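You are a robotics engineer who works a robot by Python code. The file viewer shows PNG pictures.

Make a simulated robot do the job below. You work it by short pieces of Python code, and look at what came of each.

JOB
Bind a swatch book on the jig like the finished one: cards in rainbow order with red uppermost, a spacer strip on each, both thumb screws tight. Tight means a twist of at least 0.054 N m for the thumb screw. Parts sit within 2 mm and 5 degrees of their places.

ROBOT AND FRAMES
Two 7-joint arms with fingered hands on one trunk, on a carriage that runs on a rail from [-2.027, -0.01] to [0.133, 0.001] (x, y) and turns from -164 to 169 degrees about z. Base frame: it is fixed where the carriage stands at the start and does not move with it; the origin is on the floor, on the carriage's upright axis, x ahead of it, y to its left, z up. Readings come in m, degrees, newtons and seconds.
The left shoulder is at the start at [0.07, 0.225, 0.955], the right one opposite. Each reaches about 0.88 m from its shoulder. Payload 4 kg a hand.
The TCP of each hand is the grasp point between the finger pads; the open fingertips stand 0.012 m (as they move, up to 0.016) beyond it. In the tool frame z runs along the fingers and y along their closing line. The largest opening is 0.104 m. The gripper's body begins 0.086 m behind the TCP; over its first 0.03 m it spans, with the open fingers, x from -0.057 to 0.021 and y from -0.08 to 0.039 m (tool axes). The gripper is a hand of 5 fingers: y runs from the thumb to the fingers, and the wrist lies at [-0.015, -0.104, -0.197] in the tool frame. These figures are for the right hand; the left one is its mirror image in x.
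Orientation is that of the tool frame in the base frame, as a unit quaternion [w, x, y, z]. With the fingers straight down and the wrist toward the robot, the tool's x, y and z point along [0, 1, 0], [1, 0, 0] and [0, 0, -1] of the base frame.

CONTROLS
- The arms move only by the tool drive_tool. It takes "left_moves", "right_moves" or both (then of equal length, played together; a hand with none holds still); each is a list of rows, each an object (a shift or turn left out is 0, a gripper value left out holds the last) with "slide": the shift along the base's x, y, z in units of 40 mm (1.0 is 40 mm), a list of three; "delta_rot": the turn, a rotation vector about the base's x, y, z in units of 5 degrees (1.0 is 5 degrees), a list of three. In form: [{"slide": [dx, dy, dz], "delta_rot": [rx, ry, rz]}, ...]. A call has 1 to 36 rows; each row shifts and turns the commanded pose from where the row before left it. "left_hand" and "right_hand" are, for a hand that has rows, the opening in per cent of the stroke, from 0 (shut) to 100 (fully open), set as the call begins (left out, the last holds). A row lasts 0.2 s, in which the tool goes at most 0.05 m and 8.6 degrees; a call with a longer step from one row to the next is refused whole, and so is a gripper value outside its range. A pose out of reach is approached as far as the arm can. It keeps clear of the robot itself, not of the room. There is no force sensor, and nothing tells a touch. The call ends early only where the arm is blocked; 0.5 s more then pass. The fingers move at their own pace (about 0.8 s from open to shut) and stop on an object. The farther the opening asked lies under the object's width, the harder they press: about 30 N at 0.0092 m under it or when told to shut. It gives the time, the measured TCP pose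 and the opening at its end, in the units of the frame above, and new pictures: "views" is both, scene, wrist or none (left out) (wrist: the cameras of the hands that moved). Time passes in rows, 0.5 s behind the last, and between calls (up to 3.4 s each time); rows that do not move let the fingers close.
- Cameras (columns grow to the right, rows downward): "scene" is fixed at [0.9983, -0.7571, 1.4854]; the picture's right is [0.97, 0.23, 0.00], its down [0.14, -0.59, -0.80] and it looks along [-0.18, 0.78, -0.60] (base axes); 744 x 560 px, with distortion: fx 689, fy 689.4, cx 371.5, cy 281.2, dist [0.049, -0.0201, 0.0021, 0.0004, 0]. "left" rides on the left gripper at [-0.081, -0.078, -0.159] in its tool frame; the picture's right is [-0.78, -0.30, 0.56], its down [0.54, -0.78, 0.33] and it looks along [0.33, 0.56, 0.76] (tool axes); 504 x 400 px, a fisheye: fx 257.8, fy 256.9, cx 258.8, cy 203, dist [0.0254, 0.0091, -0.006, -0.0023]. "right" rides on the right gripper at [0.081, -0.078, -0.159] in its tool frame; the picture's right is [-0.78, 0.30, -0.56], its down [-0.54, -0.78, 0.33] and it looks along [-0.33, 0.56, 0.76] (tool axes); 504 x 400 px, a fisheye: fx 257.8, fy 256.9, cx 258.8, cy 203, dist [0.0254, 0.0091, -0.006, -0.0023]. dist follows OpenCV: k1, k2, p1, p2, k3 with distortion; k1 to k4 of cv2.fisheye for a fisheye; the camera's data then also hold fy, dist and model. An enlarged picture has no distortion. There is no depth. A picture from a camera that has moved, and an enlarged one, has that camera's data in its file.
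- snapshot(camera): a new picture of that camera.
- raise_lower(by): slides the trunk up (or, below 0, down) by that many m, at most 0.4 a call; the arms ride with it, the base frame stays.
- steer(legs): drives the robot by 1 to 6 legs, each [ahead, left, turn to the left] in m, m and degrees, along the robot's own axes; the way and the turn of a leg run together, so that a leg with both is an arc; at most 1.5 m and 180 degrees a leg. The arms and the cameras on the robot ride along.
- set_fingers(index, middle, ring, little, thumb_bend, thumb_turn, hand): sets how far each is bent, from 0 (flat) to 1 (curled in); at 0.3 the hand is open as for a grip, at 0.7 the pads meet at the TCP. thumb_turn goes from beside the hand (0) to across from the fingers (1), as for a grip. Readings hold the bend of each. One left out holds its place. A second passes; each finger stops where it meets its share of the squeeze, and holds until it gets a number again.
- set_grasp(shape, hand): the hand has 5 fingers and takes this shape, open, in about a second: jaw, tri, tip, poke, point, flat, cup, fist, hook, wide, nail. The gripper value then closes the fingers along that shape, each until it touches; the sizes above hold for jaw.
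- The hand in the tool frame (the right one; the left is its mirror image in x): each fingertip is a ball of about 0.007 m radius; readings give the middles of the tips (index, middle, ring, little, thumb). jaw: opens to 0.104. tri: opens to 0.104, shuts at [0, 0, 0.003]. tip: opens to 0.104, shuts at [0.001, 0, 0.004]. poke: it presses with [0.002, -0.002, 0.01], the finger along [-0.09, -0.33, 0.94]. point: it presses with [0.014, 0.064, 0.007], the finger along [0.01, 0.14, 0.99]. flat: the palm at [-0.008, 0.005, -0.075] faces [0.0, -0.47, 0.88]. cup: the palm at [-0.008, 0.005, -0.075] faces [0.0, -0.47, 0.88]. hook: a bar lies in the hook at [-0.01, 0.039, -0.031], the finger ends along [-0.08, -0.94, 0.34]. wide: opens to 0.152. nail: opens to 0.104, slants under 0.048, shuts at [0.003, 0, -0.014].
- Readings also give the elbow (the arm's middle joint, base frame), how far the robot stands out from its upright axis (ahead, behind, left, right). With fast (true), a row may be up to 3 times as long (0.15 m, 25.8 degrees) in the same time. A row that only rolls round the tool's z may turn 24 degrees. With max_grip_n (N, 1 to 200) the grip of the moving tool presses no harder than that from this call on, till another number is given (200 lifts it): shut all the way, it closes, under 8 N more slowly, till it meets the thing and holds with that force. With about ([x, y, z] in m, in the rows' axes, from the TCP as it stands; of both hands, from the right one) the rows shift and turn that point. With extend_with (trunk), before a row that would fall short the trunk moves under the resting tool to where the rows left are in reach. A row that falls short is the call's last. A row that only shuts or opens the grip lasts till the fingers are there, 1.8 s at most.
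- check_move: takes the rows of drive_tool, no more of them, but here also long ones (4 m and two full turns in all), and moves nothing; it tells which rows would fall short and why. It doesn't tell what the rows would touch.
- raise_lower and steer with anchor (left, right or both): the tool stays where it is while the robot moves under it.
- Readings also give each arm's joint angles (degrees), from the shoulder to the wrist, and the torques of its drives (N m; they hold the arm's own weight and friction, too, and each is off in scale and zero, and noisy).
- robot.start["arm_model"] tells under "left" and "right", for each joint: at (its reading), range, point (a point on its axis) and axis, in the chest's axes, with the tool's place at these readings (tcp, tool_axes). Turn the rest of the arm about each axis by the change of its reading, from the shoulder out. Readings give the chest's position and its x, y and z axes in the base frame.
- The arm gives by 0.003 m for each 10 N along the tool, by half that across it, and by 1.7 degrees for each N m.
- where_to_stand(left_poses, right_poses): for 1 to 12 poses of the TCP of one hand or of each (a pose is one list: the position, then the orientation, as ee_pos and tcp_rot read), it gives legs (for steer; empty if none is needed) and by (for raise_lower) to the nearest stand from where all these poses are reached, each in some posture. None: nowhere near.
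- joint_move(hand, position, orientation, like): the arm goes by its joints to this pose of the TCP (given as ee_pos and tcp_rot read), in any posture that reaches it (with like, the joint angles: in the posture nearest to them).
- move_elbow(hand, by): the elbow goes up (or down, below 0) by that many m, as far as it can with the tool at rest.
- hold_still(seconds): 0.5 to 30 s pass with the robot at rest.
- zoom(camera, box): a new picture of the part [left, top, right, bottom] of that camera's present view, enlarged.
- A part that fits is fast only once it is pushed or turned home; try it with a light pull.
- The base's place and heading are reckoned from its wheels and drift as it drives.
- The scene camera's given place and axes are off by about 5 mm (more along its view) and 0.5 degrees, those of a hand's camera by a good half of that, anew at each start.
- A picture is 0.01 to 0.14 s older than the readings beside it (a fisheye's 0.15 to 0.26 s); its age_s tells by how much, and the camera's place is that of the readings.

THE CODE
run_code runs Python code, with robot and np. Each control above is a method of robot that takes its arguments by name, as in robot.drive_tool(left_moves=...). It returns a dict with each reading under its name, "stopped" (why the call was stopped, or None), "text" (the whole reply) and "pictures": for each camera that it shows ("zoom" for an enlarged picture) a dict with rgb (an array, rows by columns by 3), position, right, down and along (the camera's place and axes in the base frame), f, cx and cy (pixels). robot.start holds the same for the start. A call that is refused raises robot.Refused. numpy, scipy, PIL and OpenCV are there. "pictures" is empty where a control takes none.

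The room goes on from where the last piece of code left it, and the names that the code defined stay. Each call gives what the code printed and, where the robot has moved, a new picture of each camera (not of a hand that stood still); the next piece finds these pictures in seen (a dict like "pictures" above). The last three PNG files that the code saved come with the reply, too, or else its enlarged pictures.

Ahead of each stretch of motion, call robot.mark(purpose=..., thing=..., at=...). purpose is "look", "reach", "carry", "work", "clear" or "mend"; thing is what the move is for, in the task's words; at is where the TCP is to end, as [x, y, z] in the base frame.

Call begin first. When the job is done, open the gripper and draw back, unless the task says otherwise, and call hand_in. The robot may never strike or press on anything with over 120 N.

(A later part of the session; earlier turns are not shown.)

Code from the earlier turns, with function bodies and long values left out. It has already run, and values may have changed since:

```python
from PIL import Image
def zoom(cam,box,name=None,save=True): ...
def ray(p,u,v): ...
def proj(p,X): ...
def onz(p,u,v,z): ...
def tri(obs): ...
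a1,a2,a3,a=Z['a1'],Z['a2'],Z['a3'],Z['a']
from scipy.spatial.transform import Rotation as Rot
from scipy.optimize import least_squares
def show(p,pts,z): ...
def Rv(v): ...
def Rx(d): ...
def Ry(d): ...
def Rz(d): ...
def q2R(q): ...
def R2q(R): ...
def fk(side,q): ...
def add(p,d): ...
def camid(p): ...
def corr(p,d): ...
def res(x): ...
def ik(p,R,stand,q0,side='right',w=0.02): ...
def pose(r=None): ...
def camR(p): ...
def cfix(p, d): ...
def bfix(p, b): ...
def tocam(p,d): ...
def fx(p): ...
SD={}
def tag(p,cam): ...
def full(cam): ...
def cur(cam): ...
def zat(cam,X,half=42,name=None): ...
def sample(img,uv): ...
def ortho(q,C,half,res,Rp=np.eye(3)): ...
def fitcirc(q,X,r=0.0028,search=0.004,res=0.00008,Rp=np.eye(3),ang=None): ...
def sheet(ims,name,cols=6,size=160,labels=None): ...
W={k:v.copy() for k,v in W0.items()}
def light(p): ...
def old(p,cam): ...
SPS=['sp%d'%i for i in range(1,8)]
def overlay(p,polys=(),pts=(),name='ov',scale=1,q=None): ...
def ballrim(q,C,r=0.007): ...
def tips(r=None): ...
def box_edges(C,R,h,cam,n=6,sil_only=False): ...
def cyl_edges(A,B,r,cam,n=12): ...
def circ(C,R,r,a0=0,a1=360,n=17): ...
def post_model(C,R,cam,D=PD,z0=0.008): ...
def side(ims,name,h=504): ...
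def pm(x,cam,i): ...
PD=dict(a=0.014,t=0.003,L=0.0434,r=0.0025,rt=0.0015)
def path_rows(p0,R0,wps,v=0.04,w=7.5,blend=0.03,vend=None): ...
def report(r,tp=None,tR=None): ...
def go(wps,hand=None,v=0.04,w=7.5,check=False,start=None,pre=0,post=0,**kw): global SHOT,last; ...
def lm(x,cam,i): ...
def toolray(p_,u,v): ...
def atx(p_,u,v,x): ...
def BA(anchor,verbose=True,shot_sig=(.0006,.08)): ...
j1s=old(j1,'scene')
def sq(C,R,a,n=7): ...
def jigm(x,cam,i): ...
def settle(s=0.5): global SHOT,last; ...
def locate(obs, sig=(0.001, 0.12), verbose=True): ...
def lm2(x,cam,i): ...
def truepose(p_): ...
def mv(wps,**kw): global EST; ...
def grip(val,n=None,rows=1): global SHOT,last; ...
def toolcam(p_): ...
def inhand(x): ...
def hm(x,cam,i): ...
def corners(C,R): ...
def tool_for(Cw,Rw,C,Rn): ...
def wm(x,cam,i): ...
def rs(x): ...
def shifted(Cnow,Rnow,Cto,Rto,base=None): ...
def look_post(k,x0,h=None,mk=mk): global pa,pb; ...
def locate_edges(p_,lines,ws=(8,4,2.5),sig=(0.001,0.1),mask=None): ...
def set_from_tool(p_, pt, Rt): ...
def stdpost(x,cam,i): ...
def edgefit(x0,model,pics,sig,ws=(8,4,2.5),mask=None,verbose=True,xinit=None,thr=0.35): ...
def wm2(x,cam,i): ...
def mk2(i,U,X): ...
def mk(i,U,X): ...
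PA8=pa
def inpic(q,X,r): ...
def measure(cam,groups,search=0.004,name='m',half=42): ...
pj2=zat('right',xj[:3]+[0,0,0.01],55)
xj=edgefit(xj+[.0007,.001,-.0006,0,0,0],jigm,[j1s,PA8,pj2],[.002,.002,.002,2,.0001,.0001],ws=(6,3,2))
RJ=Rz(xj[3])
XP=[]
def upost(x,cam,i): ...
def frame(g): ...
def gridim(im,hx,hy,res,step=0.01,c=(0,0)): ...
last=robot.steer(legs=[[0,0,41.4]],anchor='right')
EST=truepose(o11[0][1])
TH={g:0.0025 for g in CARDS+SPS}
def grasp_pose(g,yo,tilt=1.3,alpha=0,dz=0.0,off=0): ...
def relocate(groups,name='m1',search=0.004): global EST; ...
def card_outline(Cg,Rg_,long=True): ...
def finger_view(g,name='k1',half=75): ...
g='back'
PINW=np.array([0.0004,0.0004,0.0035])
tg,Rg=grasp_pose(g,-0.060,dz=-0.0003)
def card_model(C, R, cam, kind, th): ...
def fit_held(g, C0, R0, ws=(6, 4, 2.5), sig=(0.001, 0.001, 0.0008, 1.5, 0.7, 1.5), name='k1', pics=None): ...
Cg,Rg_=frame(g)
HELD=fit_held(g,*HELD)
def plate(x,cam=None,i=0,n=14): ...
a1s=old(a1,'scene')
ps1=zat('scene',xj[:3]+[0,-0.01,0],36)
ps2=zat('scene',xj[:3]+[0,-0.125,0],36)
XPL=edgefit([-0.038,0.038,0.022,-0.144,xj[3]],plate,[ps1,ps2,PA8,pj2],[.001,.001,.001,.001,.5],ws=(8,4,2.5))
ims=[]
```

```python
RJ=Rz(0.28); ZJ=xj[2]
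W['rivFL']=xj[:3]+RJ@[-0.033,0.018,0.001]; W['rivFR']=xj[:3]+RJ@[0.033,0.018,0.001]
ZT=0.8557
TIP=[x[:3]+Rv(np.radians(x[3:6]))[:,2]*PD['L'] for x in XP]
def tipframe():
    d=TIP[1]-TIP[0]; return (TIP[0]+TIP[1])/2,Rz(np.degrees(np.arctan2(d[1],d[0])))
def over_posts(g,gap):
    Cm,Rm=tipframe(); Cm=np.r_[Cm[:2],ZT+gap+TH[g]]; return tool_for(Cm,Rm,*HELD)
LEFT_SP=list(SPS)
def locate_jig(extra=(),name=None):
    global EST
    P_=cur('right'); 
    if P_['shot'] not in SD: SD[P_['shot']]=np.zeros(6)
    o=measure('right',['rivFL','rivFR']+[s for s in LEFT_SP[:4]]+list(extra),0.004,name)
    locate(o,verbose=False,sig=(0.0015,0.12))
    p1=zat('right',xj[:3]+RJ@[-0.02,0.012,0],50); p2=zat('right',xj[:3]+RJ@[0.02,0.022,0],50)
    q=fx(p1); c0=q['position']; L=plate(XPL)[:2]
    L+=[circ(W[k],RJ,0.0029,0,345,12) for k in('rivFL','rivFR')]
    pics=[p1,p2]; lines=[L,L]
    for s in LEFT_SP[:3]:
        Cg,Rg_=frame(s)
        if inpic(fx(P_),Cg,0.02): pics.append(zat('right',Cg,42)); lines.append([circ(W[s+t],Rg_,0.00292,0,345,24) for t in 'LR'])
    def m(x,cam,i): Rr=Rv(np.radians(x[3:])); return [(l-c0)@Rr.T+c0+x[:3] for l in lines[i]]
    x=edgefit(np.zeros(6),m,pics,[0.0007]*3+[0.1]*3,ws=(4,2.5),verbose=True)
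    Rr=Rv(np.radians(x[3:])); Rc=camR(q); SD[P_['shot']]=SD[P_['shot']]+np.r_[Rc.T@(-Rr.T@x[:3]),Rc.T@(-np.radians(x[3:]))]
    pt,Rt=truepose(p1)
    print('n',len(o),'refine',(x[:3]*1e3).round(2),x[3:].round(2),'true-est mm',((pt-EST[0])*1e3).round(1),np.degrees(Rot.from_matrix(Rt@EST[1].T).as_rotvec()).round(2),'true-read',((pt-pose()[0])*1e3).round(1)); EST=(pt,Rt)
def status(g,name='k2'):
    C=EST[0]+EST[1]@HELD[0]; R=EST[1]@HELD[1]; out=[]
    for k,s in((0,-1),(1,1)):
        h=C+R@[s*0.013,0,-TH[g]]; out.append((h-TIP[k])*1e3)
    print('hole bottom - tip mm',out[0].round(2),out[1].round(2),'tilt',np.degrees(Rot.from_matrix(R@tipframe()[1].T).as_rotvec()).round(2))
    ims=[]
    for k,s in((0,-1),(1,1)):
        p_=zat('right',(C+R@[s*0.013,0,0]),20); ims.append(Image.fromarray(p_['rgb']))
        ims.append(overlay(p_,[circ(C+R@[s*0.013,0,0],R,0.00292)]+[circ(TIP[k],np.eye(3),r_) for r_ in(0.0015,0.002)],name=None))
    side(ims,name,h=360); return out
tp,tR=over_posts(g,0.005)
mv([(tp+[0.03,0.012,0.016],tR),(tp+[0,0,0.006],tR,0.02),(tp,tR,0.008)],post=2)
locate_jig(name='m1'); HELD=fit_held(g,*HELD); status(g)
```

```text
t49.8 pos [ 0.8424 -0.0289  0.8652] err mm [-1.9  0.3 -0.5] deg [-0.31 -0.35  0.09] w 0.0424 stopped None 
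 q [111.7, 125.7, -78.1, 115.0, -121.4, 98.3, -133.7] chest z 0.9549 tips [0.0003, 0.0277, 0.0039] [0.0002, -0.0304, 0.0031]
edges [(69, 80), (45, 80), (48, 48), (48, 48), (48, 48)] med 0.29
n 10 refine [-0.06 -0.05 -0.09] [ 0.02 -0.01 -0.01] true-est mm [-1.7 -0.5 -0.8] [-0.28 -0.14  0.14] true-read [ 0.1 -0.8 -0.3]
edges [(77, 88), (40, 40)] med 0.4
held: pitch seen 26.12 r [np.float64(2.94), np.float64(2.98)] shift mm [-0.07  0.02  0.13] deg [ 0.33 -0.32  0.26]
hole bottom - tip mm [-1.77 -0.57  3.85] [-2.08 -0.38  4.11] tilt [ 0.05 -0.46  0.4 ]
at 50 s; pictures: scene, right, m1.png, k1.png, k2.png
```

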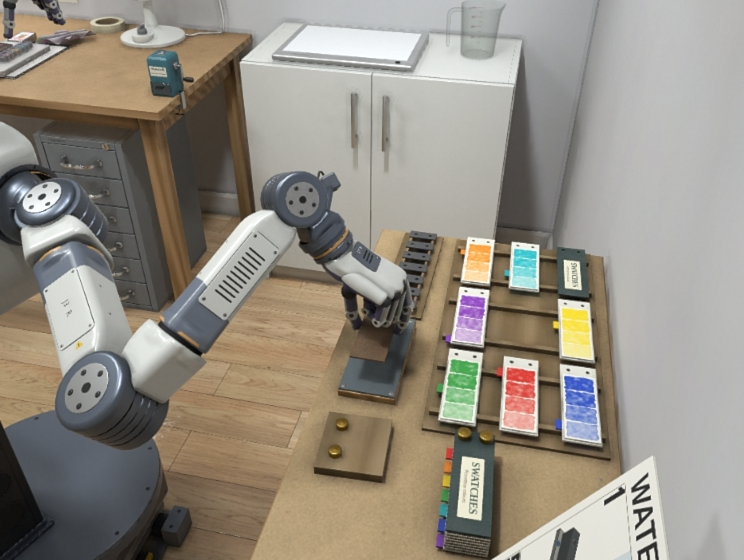

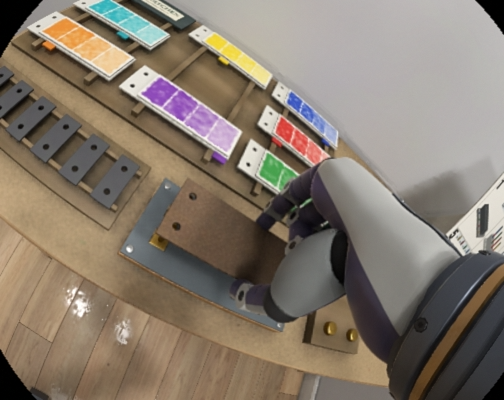

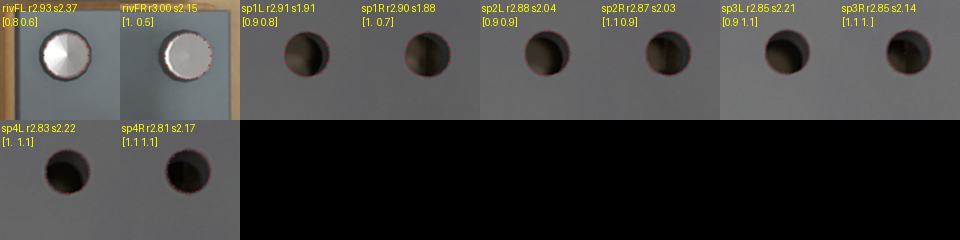

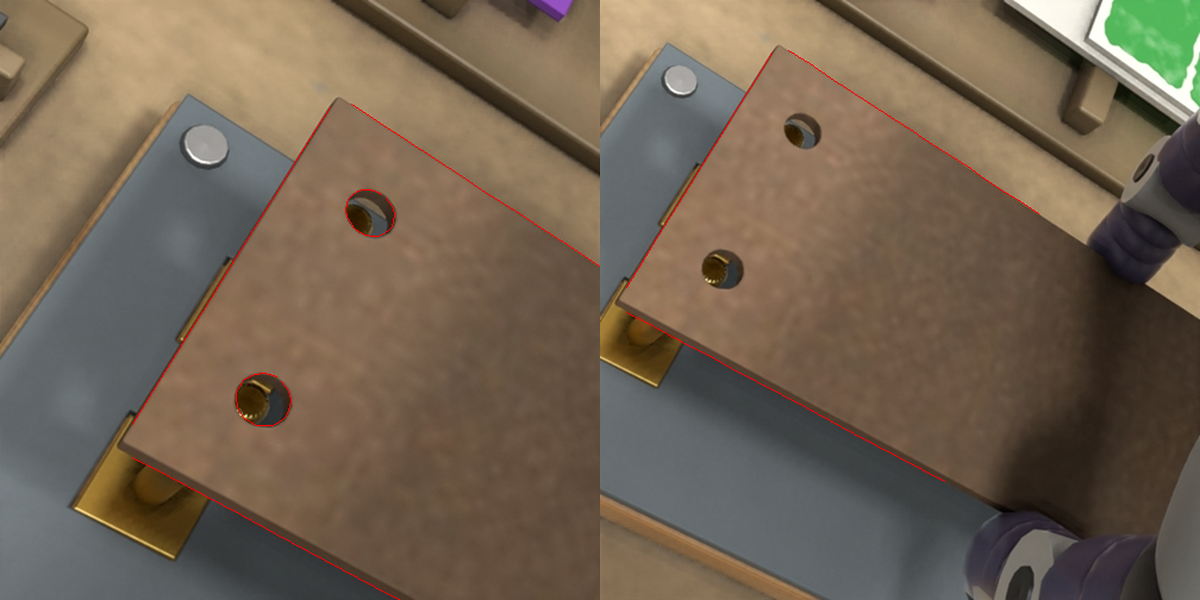

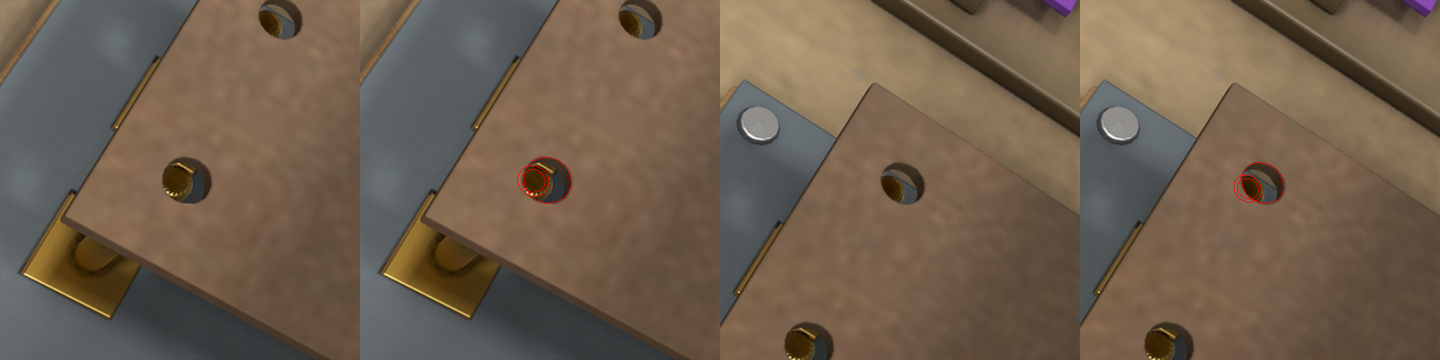

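```python
def status(g,name='k2'):
    C=EST[0]+EST[1]@HELD[0]; R=EST[1]@HELD[1]; out=[]
    for k,s in((0,-1),(1,1)):
        h=C+R@[s*0.013,0,-TH[g]]; out.append((h-TIP[k])*1e3)
    print('hole bottom - tip mm',out[0].round(2),out[1].round(2),'tilt',np.degrees(Rot.from_matrix(R@tipframe()[1].T).as_rotvec()).round(2))
    ims=[]; p_=zat('right',C,42)
    for k,s in((0,-1),(1,1)):
        u,v=proj(fx(p_),C+R@[s*0.013,0,0])[0]; box=[int(t*4) for t in(u-42,v-42,u+42,v+42)]
        ims.append(overlay(p_,name=None,scale=4).crop(box))
        ims.append(overlay(p_,[circ(C+R@[s*0.013,0,0],R,0.00292)]+[circ(TIP[k],np.eye(3),r_) for r_ in(0.0015,)],name=None,scale=4).crop(box))
    side(ims,name,h=300); return out
tp,tR=over_posts(g,0.0012)
mv([(tp,tR,0.003)],post=2)
locate_jig(); HELD=fit_held(g,*HELD,sig=(0.001,0.001,0.0004,1,0.5,1),name=None); status(g)
```

```text
t50.8 pos [ 0.8455 -0.0296  0.8631] err mm [ 1.4 -0.4  1. ] deg [-0.07 -0.1  -0.14] w 0.0424 stopped None 
 q [111.3, 125.3, -78.4, 114.4, -121.5, 98.3, -133.2] chest z 0.9549 tips [0.0003, 0.0277, 0.0039] [-0.0013, -0.0296, 0.0034]
edges [(72, 80), (42, 80), (48, 48), (48, 48), (48, 48)] med 0.31
n 10 refine [-0.34  0.11  0.07] [ 0.01 -0.04 -0.1 ] true-est mm [0.8 0.1 0.3] [-0.08  0.12 -0.02] true-read [-0.7  0.5 -0.7]
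edges [(77, 88), (39, 40)] med 0.4
held: pitch seen 26.07 r [np.float64(2.95), np.float64(2.96)] shift mm [ 0.01  0.05 -0.01] deg [ 0.   -0.04  0.03]
hole bottom - tip mm [0.96 0.11 1.36] [0.65 0.11 1.38] tilt [-0.08  0.07  0.01]
at 51 s; pictures: scene, k2.png
```

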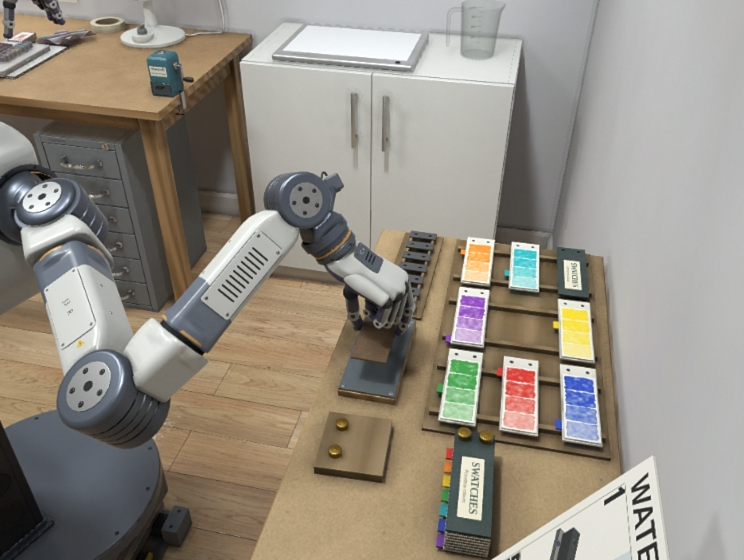

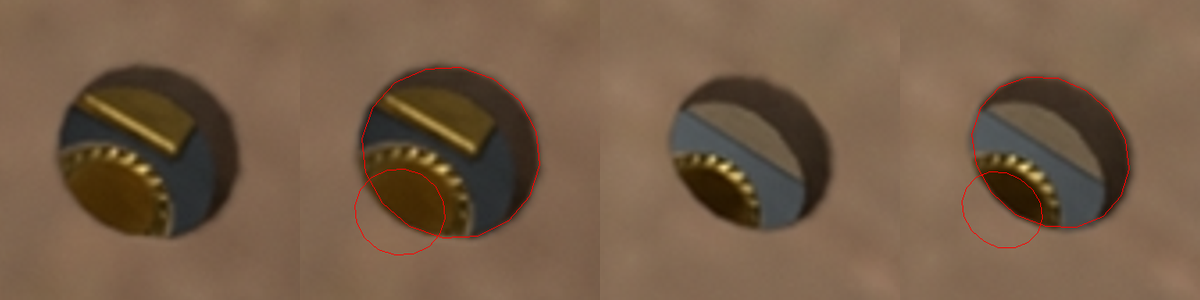

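```python
tp,tR=over_posts(g,0.0007); tp=tp+[0.00015,0,0]
mv([(tp,tR,0.001),(tp-[0,0,0.003],tR,0.0015),(tp-[0,0,0.008],tR,0.0025)],post=1)
locate_jig(); H2=fit_held(g,*HELD,ws=(4,2.5),sig=(0.001,0.001,0.001,1.5,0.5,1),name='k1'); status(g)
```

```text
t52.5 pos [ 0.844  -0.0303  0.8528] err mm [-0.2 -1.1 -0.8] deg [-0.06 -0.15 -0.11] w 0.0431 stopped None 
 q [111.1, 126.4, -79.9, 115.1, -121.8, 96.7, -132.6] chest z 0.9549 tips [0.0003, 0.0277, 0.0039] [0.0002, -0.0294, 0.0028]
edges [(72, 80), (38, 80), (48, 48), (48, 48), (48, 48)] med 0.38
n 10 refine [-0.48  0.1   0.31] [-0.01 -0.05 -0.11] true-est mm [ 0.  -0.2 -0.6] [-0.01  0.04  0.05] true-read [0.2 0.9 0.2]
edges [(64, 88), (30, 40)] med 0.48
held: pitch seen 27.29 r [np.float64(3.03), np.float64(3.05)] shift mm [ 0.31 -0.97  2.42] deg [ 4.06 -0.38  1.27]
hole bottom - tip mm [ 0.27 -0.19 -7.98] [-0.04 -0.17 -7.94] tilt [-0.01  0.04  0.05]
at 53 s; pictures: scene, right, k1.png, k2.png
```

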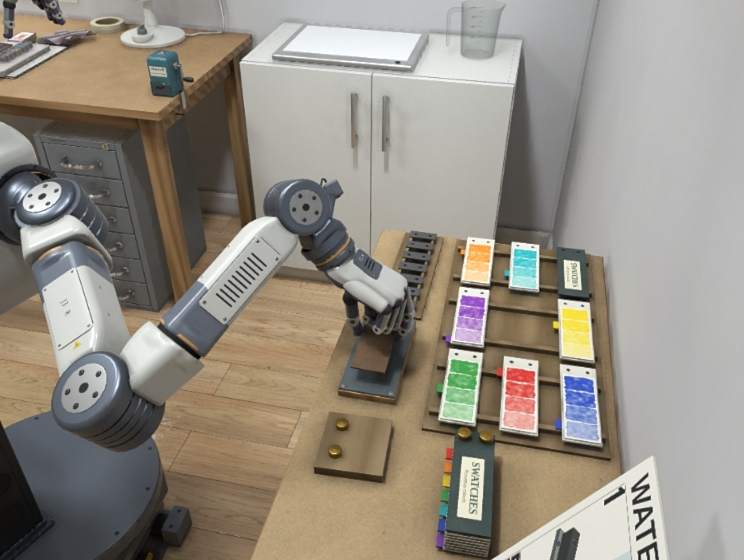

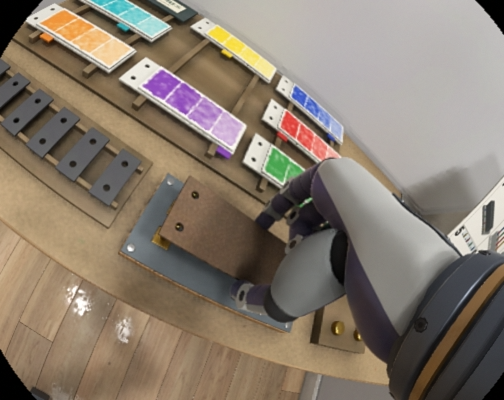

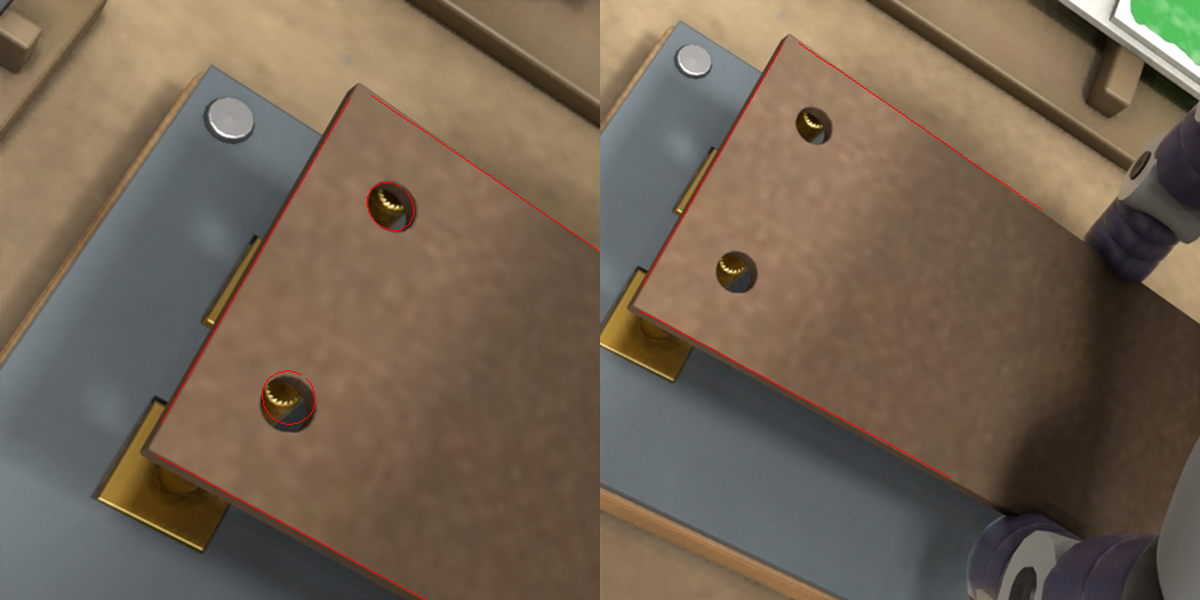

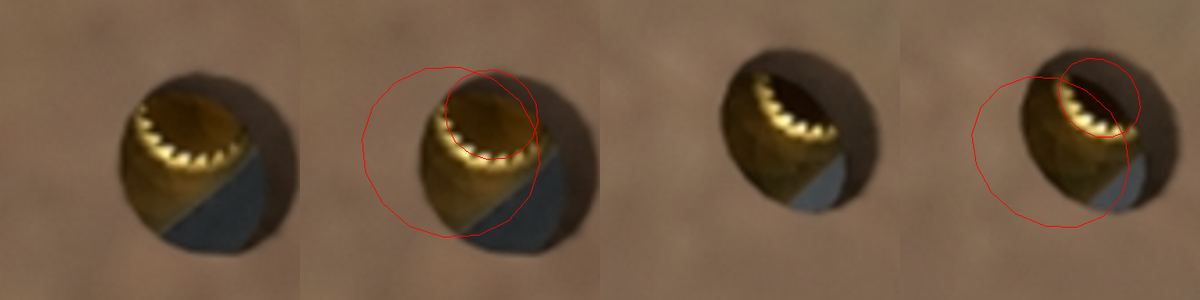

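```python
def free_end(C,R,th):
    def seg(a,b,n): return C+np.linspace(a,b,n)@R.T
    return [seg([-.022,-.13,0],[.022,-.13,0],14),seg([-.022,-.13,-th],[.022,-.13,-th],14),seg([-.024,-.128,0],[-.024,-.085,0],12),seg([.024,-.128,0],[.024,-.10,0],8)]
C0=EST[0]+EST[1]@HELD[0]; R0=EST[1]@HELD[1]; piv=EST[0]+EST[1]@PINW
R1=Rx(7.5)@R0; C1=piv+Rx(7.5)@(C0-piv)
p1=zat('right',C1,45); p2=zat('right',C1+R1@[0,-0.028,0],62); p3=zat('scene',C1+R1@[0,-0.115,0],28)
def m(x,cam,i):
    C,R=C1+x[:3],R1@Rv(np.radians(x[3:])); L=card_model(C,R,cam,'cover',0.003)
    return L if i==0 else (L[2:] if i==1 else free_end(C,R,0.003))
side([overlay(p_,m(np.zeros(6),fx(p_)['position'],i),name=None) for i,p_ in enumerate((p1,p2,p3))],'k1',h=504)
Image.fromarray(p3['rgb']).save('k2.png')
```

```text
at 53 s; pictures: k1.png, k2.png
```

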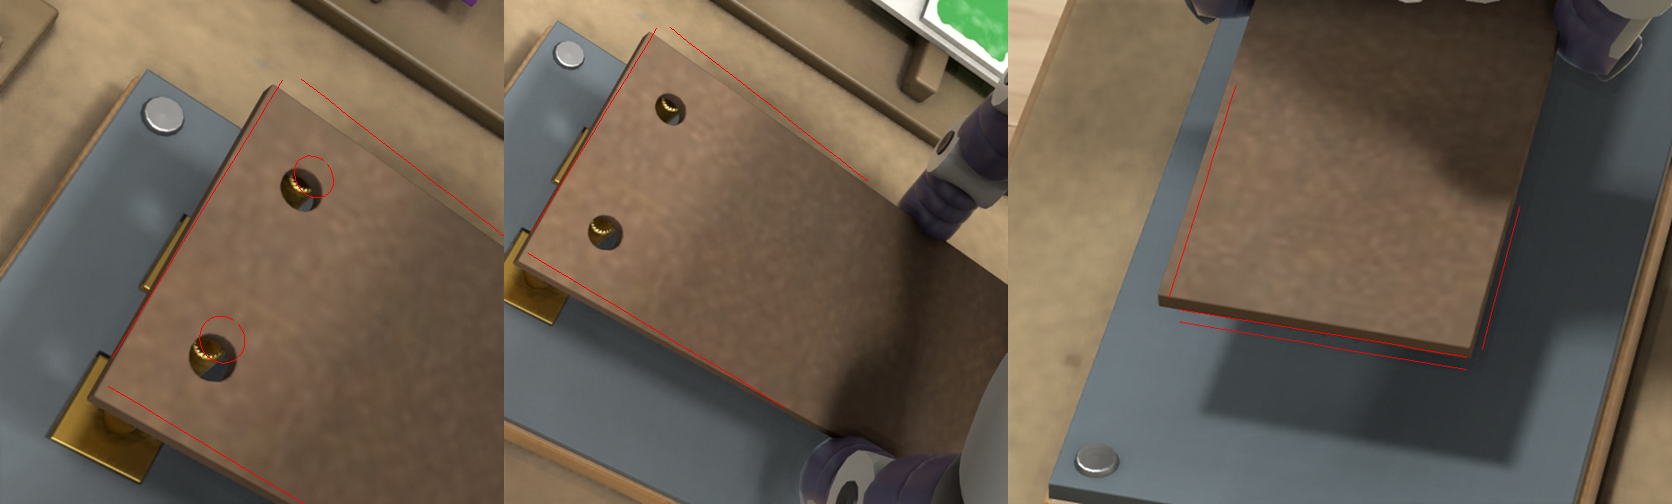

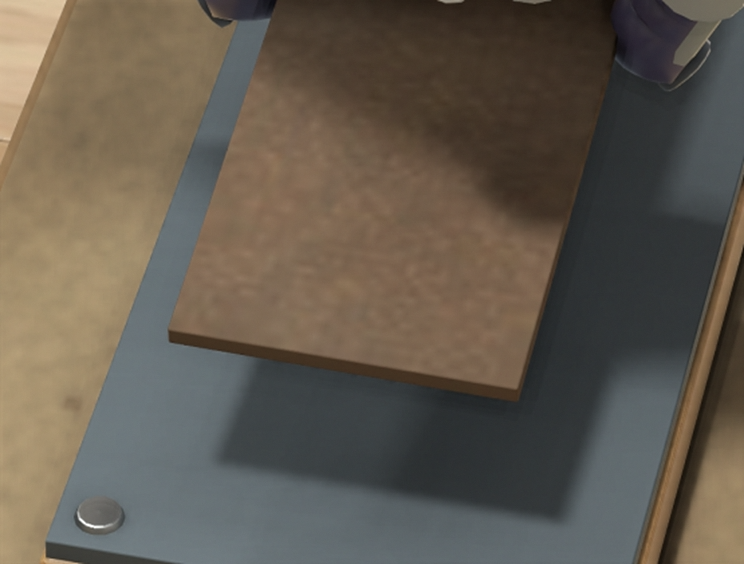

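```python
def rs(x):
    C,R=C1+x[:3],R1@Rv(np.radians(x[3:])); r=[]
    for p_,loc,uv in ((p3,[-.024,-.13,0],(169,330)),(p3,[.024,-.13,0],(518,389)),(p3,[-.024,-.13,-.003],(169,342)),(p3,[.024,-.13,-.003],(518,401)),(p1,[-.013,0,0],(212.5,357.5)),(p1,[.013,0,0],(301,190)),(p1,[.024,.01,0],(275,85)),(p1,[-.024,.01,0],(95,395))):
        r+=list(proj(fx(p_),C+R@loc)[0]-uv)
    return np.array(r)
s=least_squares(rs,np.zeros(6),x_scale=[.001]*3+[1]*3); print(s.x,s.fun.round(1))
x=edgefit(s.x,m,[p1,p2,p3],[.002]*3+[2]*3,ws=(4,2.5)); print(x)
C,R=C1+x[:3],R1@Rv(np.radians(x[3:]))
print('holes',[((C+R@[s_*0.013,0,-0.003]-TIP[k])*1e3).round(2) for k,s_ in((0,-1),(1,1))],np.degrees(Rot.from_matrix(R@RJ.T).as_rotvec()))
print('pinch point in tool now',EST[1].T@(C+R@[0,-0.06,-0.0015]-EST[0]),'assumed',HELD[0]+HELD[1]@[0,-0.06,-0.0015])
side([overlay(p_,m(x,fx(p_)['position'],i),name=None) for i,p_ in enumerate((p1,p2,p3))],'k1',h=504)
```

```text
[-0.003   0.0002  0.0007 -0.7457  1.4922  0.7572] [-1.8 -1.5  2.  -0.7 -1.5  0.9  1.5  1.7  1.1  0.6  1.6  1.3 -0.5 -0.9 -2.2 -0.8]
edges [(69, 88), (21, 40), (38, 48)] med 0.49
[-0.0033  0.0004  0.0014 -0.1571  1.8449  0.9166]
holes [array([-3.12, -0.3 ,  1.69]), array([-3.45,  0.24,  0.96])] [7.3183 1.8183 1.0504]
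pinch point in tool now [ 0.0009 -0.0009  0.0021] assumed [0.0004 0.0015 0.0037]
at 53 s; pictures: k1.png
```

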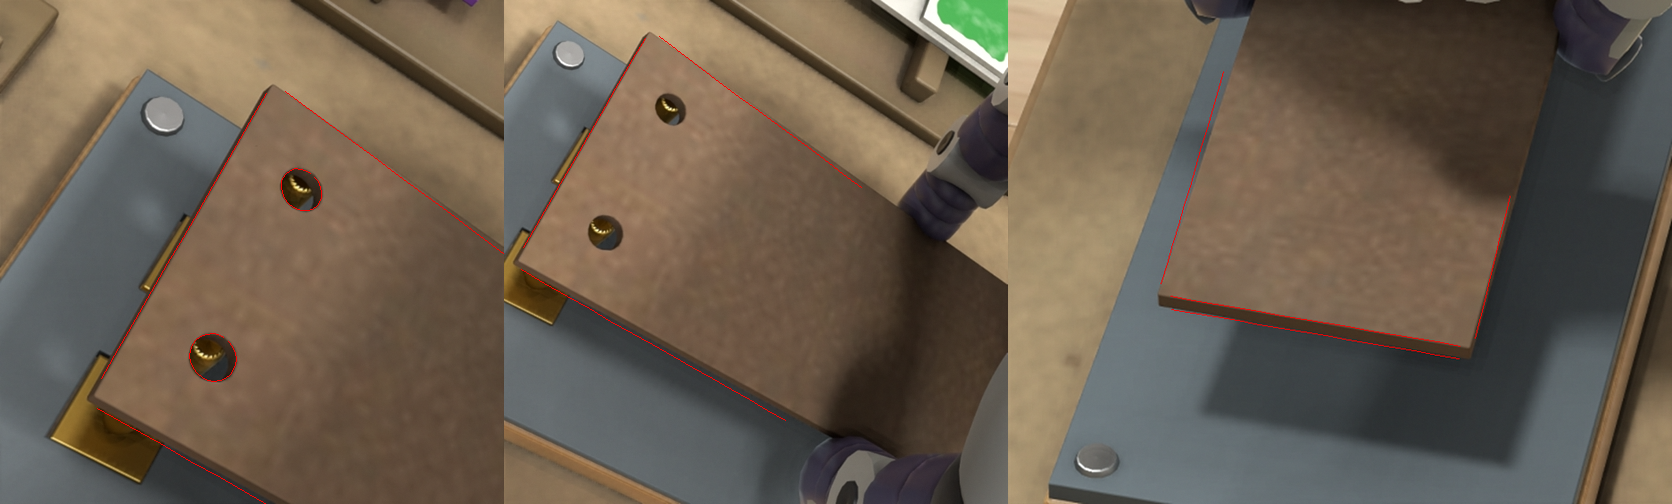

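```python
def linedist(p_,A,B,uv):
    a,b=proj(fx(p_),[A,B]); t=(b-a)/np.linalg.norm(b-a); return float(np.cross(t,np.array(uv)-a))
def rs2(x):
    C,R=C1+x[:3],R1@Rv(np.radians(x[3:]))
    return np.r_[rs(x),2*linedist(p3,C+R@[-.024,-.13,0],C+R@[-.024,0,0],(277,0)),2*linedist(p3,C+R@[.024,-.13,0],C+R@[.024,0,0],(614,38))]
s=least_squares(rs2,np.zeros(6),x_scale=[.001]*3+[1]*3); print(s.x,s.fun.round(1))
x=edgefit(s.x,m,[p1,p2,p3],[.002]*3+[2]*3,ws=(6,4,2.5),thr=0.2); print(x)
C,R=C1+x[:3],R1@Rv(np.radians(x[3:]))
print('holes',[((C+R@[s_*0.013,0,-0.003]-TIP[k])*1e3).round(2) for k,s_ in((0,-1),(1,1))],np.degrees(Rot.from_matrix(R@RJ.T).as_rotvec()))
print('pinch point in tool now',EST[1].T@(C+R@[0,-0.06,-0.0015]-EST[0]),'assumed',HELD[0]+HELD[1]@[0,-0.06,-0.0015])
side([overlay(p_,m(x,fx(p_)['position'],i),name=None) for i,p_ in enumerate((p1,p2,p3))],'k1',h=504)
overlay(p1,plate(XPL)[:3]+[circ(W[k],RJ,0.003) for k in('rivFL','rivFR')]+jigm(xj,0,0)+[circ(t,np.eye(3),0.002) for t in TIP],name='k2',scale=2)
p4=zat('scene',C1+R1@[0,-0.06,0],45); overlay(p4,card_outline(C,R),name='k3')
```

```text
[-0.0015 -0.0002 -0.0024 -2.4787  0.1931  0.2191] [-1.1 -0.3  2.3 -2.1 -0.5  2.7  2.2  0.9 -0.3 -1.2  2.2  2.8  1.4  2.6 -3.1 -3.7  4.1 -2.2]
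edges [(72, 88), (25, 40), (41, 48)] med 0.51
[-0.0032  0.0004  0.0012 -0.266   1.8027  0.9096]
holes [array([-3.01, -0.32,  1.47]), array([-3.34,  0.21,  0.77])] [7.2096 1.7759 1.0407]
pinch point in tool now [ 0.0008 -0.0008  0.0022] assumed [0.0004 0.0015 0.0037]
at 53 s; pictures: k1.png, k2.png, k3.png
```

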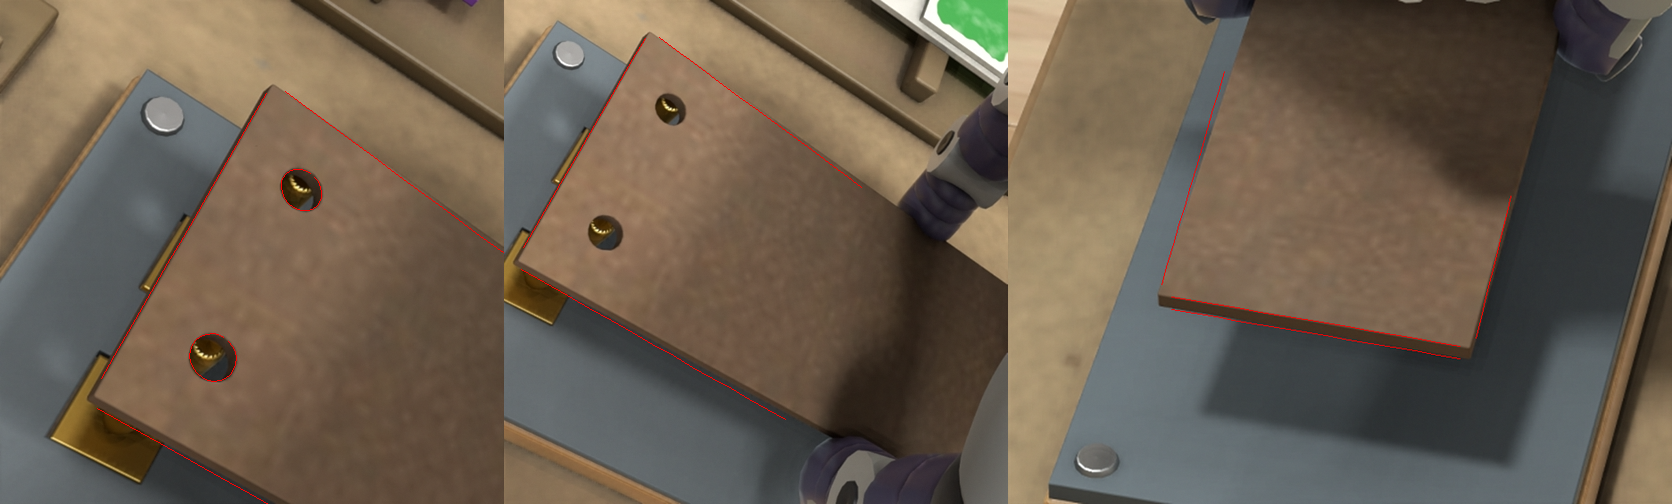

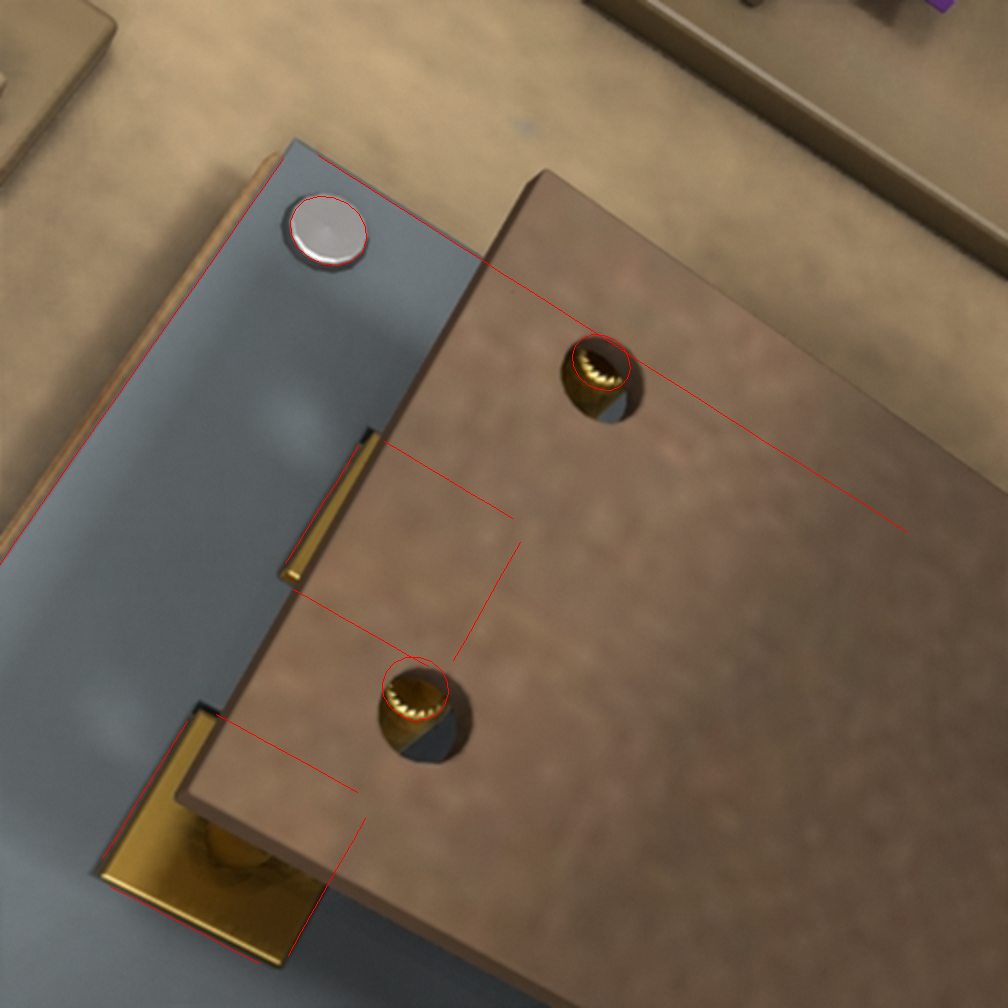

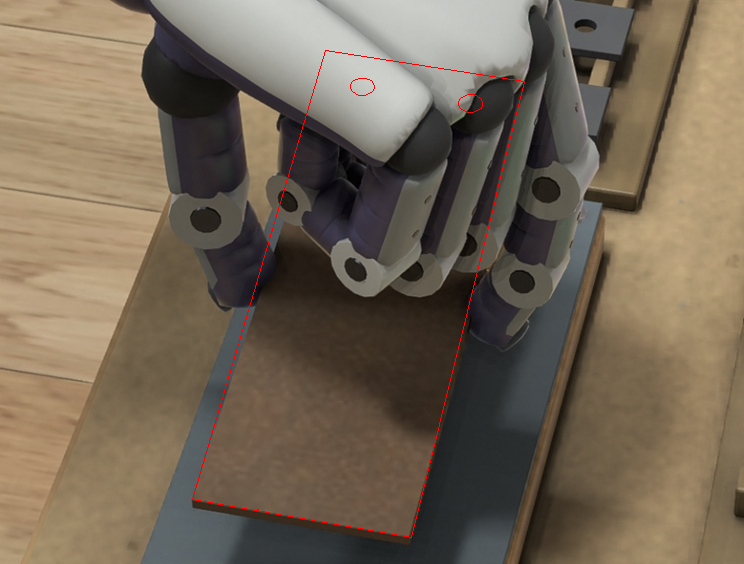

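```python
p1o,p3o=p1,p3
settle(); report(last,*EST); locate_jig()
p1=zat('right',C1,45); p2=zat('right',C1+R1@[0,-0.028,0],62); p3=zat('scene',C1+R1@[0,-0.115,0],28); p4=zat('scene',C1+R1@[0,-0.085,0],28)
side([overlay(p_,m(x,fx(p_)['position'],i),name=None) for i,p_ in enumerate((p1,p2,p3))],'k1',h=504)
Image.fromarray(p4['rgb']).save('k2.png'); Image.fromarray(p2['rgb']).resize((1008,1008),Image.BICUBIC).save('k3.png')
```

```text
t53.0 pos [ 0.8439 -0.0304  0.8529] err mm [-0.3 -1.  -0.1] deg [-0.05 -0.18 -0.16] w 0.0431 stopped None 
 q [111.1, 126.4, -79.9, 115.1, -121.8, 96.7, -132.6] chest z 0.9549 tips [0.0003, 0.0277, 0.0039] [0.0002, -0.0294, 0.0028]
edges [(69, 80), (38, 80), (48, 48), (48, 48), (48, 48)] med 0.3
n 10 refine [-0.27  0.02  0.16] [-0.   -0.02 -0.06] true-est mm [-0.3 -0.1 -0.6] [-0.02 -0.01 -0.05] true-read [ 0.   0.9 -0.5]
at 53 s; pictures: scene, k1.png, k2.png, k3.png
```

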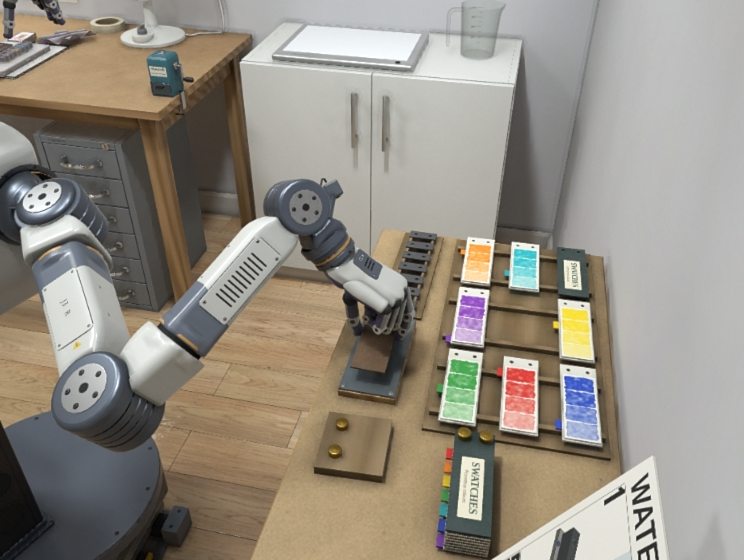

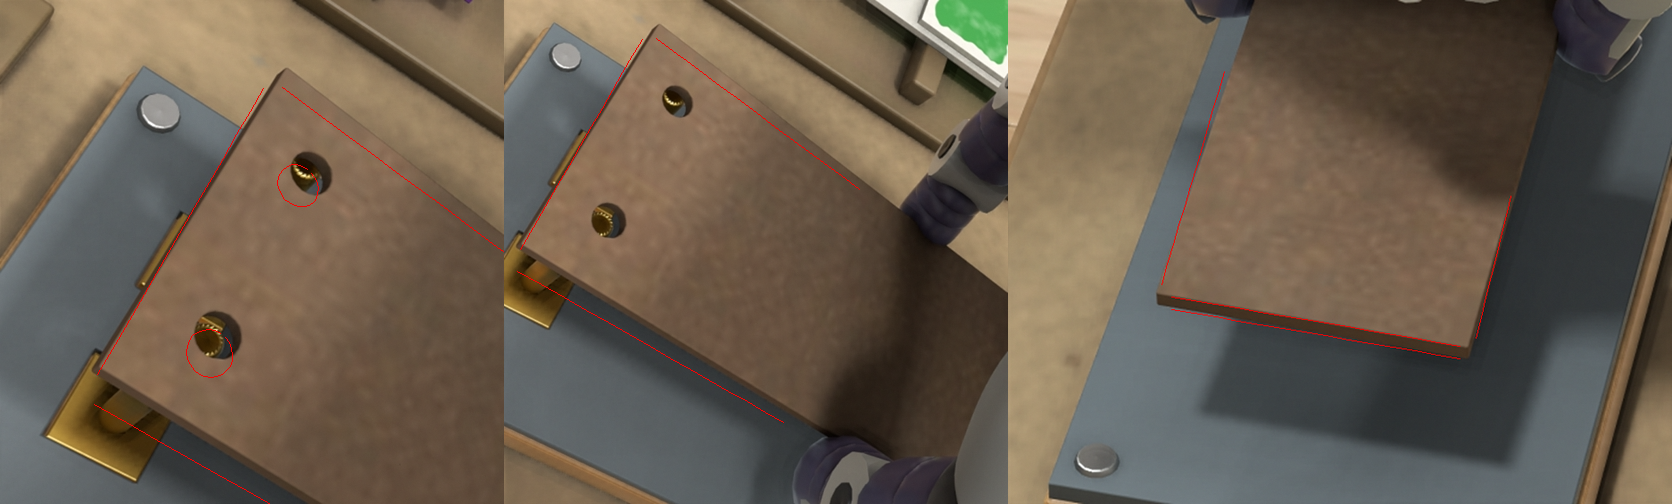

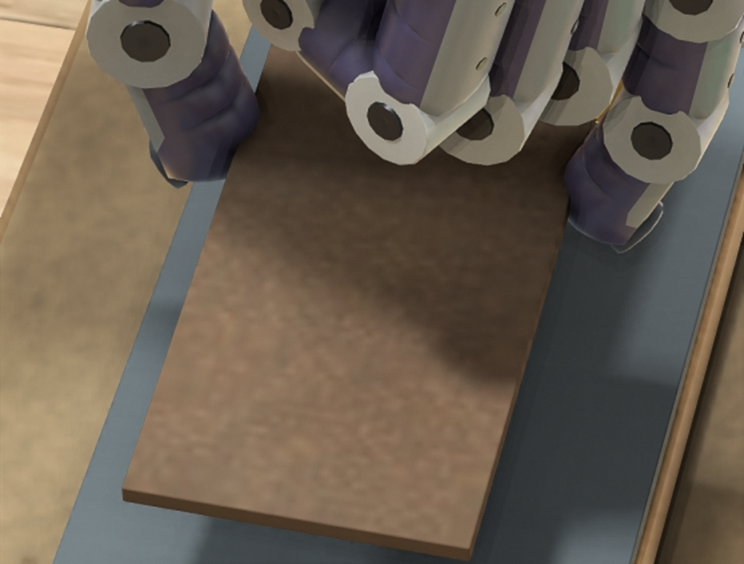

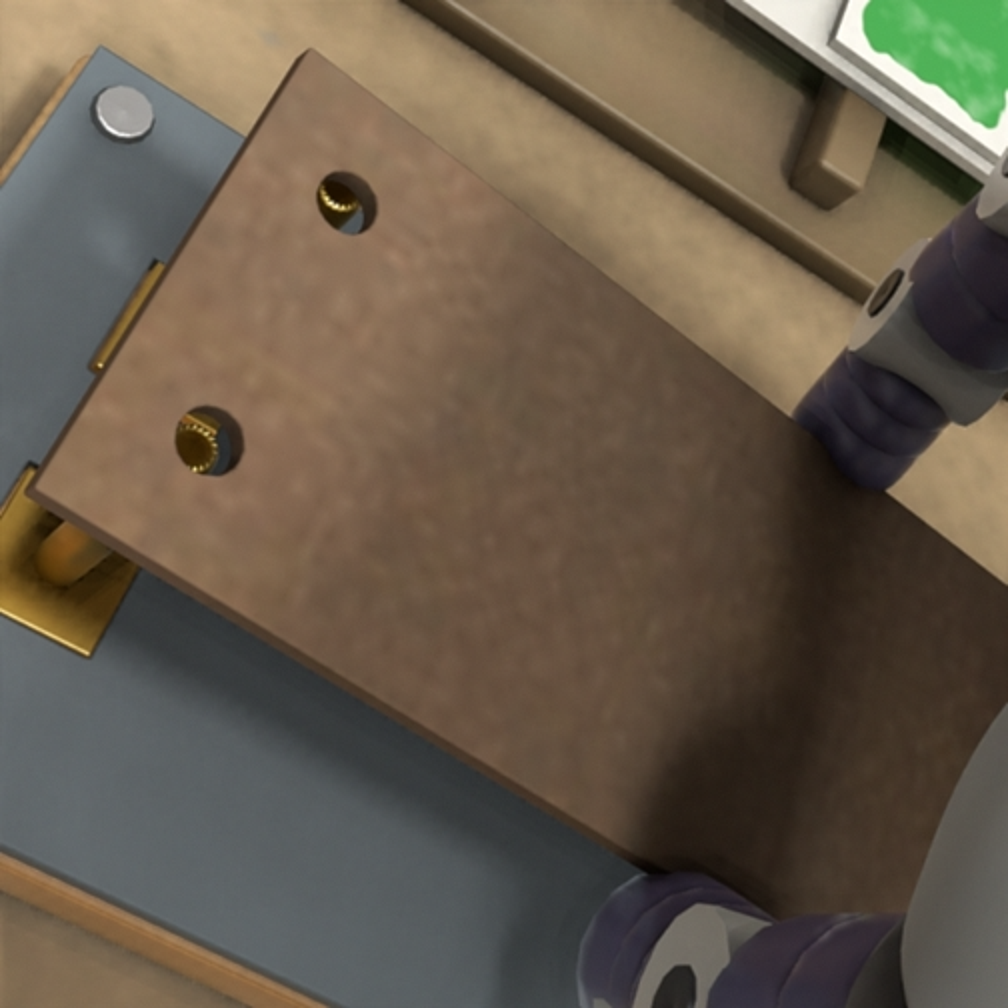

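```python
def rs(x):
    C,R=C1+x[:3],R1@Rv(np.radians(x[3:])); r=[]
    for p_,loc,uv in ((p4,[-.024,-.13,0],(123,489)),(p4,[.024,-.13,0],(471,549)),(p2,[-.013,0,0],(104.5,220)),(p2,[.013,0,0],(173.5,101.5)),(p2,[.024,.01,0],(155,24)),(p2,[-.024,.01,0],(18,244))):
        r+=list(proj(fx(p_),C+R@loc)[0]-uv)
    return np.r_[r,linedist(p4,C+R@[-.024,-.13,0],C+R@[-.024,0,0],(226,178))]
s=least_squares(rs,np.zeros(6),x_scale=[.001]*3+[1]*3); print(s.x,s.fun.round(1))
x=edgefit(s.x,m,[p1,p2,p4],[.002]*3+[2]*3,ws=(4,2.5),thr=0.2); print(x)
C,R=C1+x[:3],R1@Rv(np.radians(x[3:]))
print('holes',[((C+R@[s_*0.013,0,-0.003]-TIP[k])*1e3).round(2) for k,s_ in((0,-1),(1,1))],np.degrees(Rot.from_matrix(R@RJ.T).as_rotvec()))
print('pinch point in tool now',EST[1].T@(C+R@[0,-0.06,-0.0015]-EST[0]),'assumed',HELD[0]+HELD[1]@[0,-0.06,-0.0015])
side([overlay(p_,m(x,fx(p_)['position'],i),name=None) for i,p_ in enumerate((p1,p2,p4))],'k1',h=504)
HOLD0=HELD; HELD=(EST[1].T@(C-EST[0]),EST[1].T@R); status(g)
```

```text
[-0.0001 -0.      0.0002 -1.0336  0.2906 -0.5997] [-0.6 -0.6  0.5  0.6  0.9  0.8  0.2  0.2  0.2 -0.8 -1.3  0.1 -0.6]
edges [(77, 88), (40, 40), (47, 48)] med 0.44
[-0.      0.0001  0.0001 -1.0756  0.1557 -0.771 ]
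holes [array([ 0.26, -0.29,  0.04]), array([-0.05, -0.6 , -0.02])] [ 6.4085  0.2371 -0.745 ]
pinch point in tool now [0.0004 0.001  0.0019] assumed [0.0004 0.0015 0.0037]
hole bottom - tip mm [ 0.25 -0.3   0.03] [-0.06 -0.62 -0.03] tilt [ 6.41  0.24 -0.71]
at 53 s; pictures: k1.png, k2.png
```

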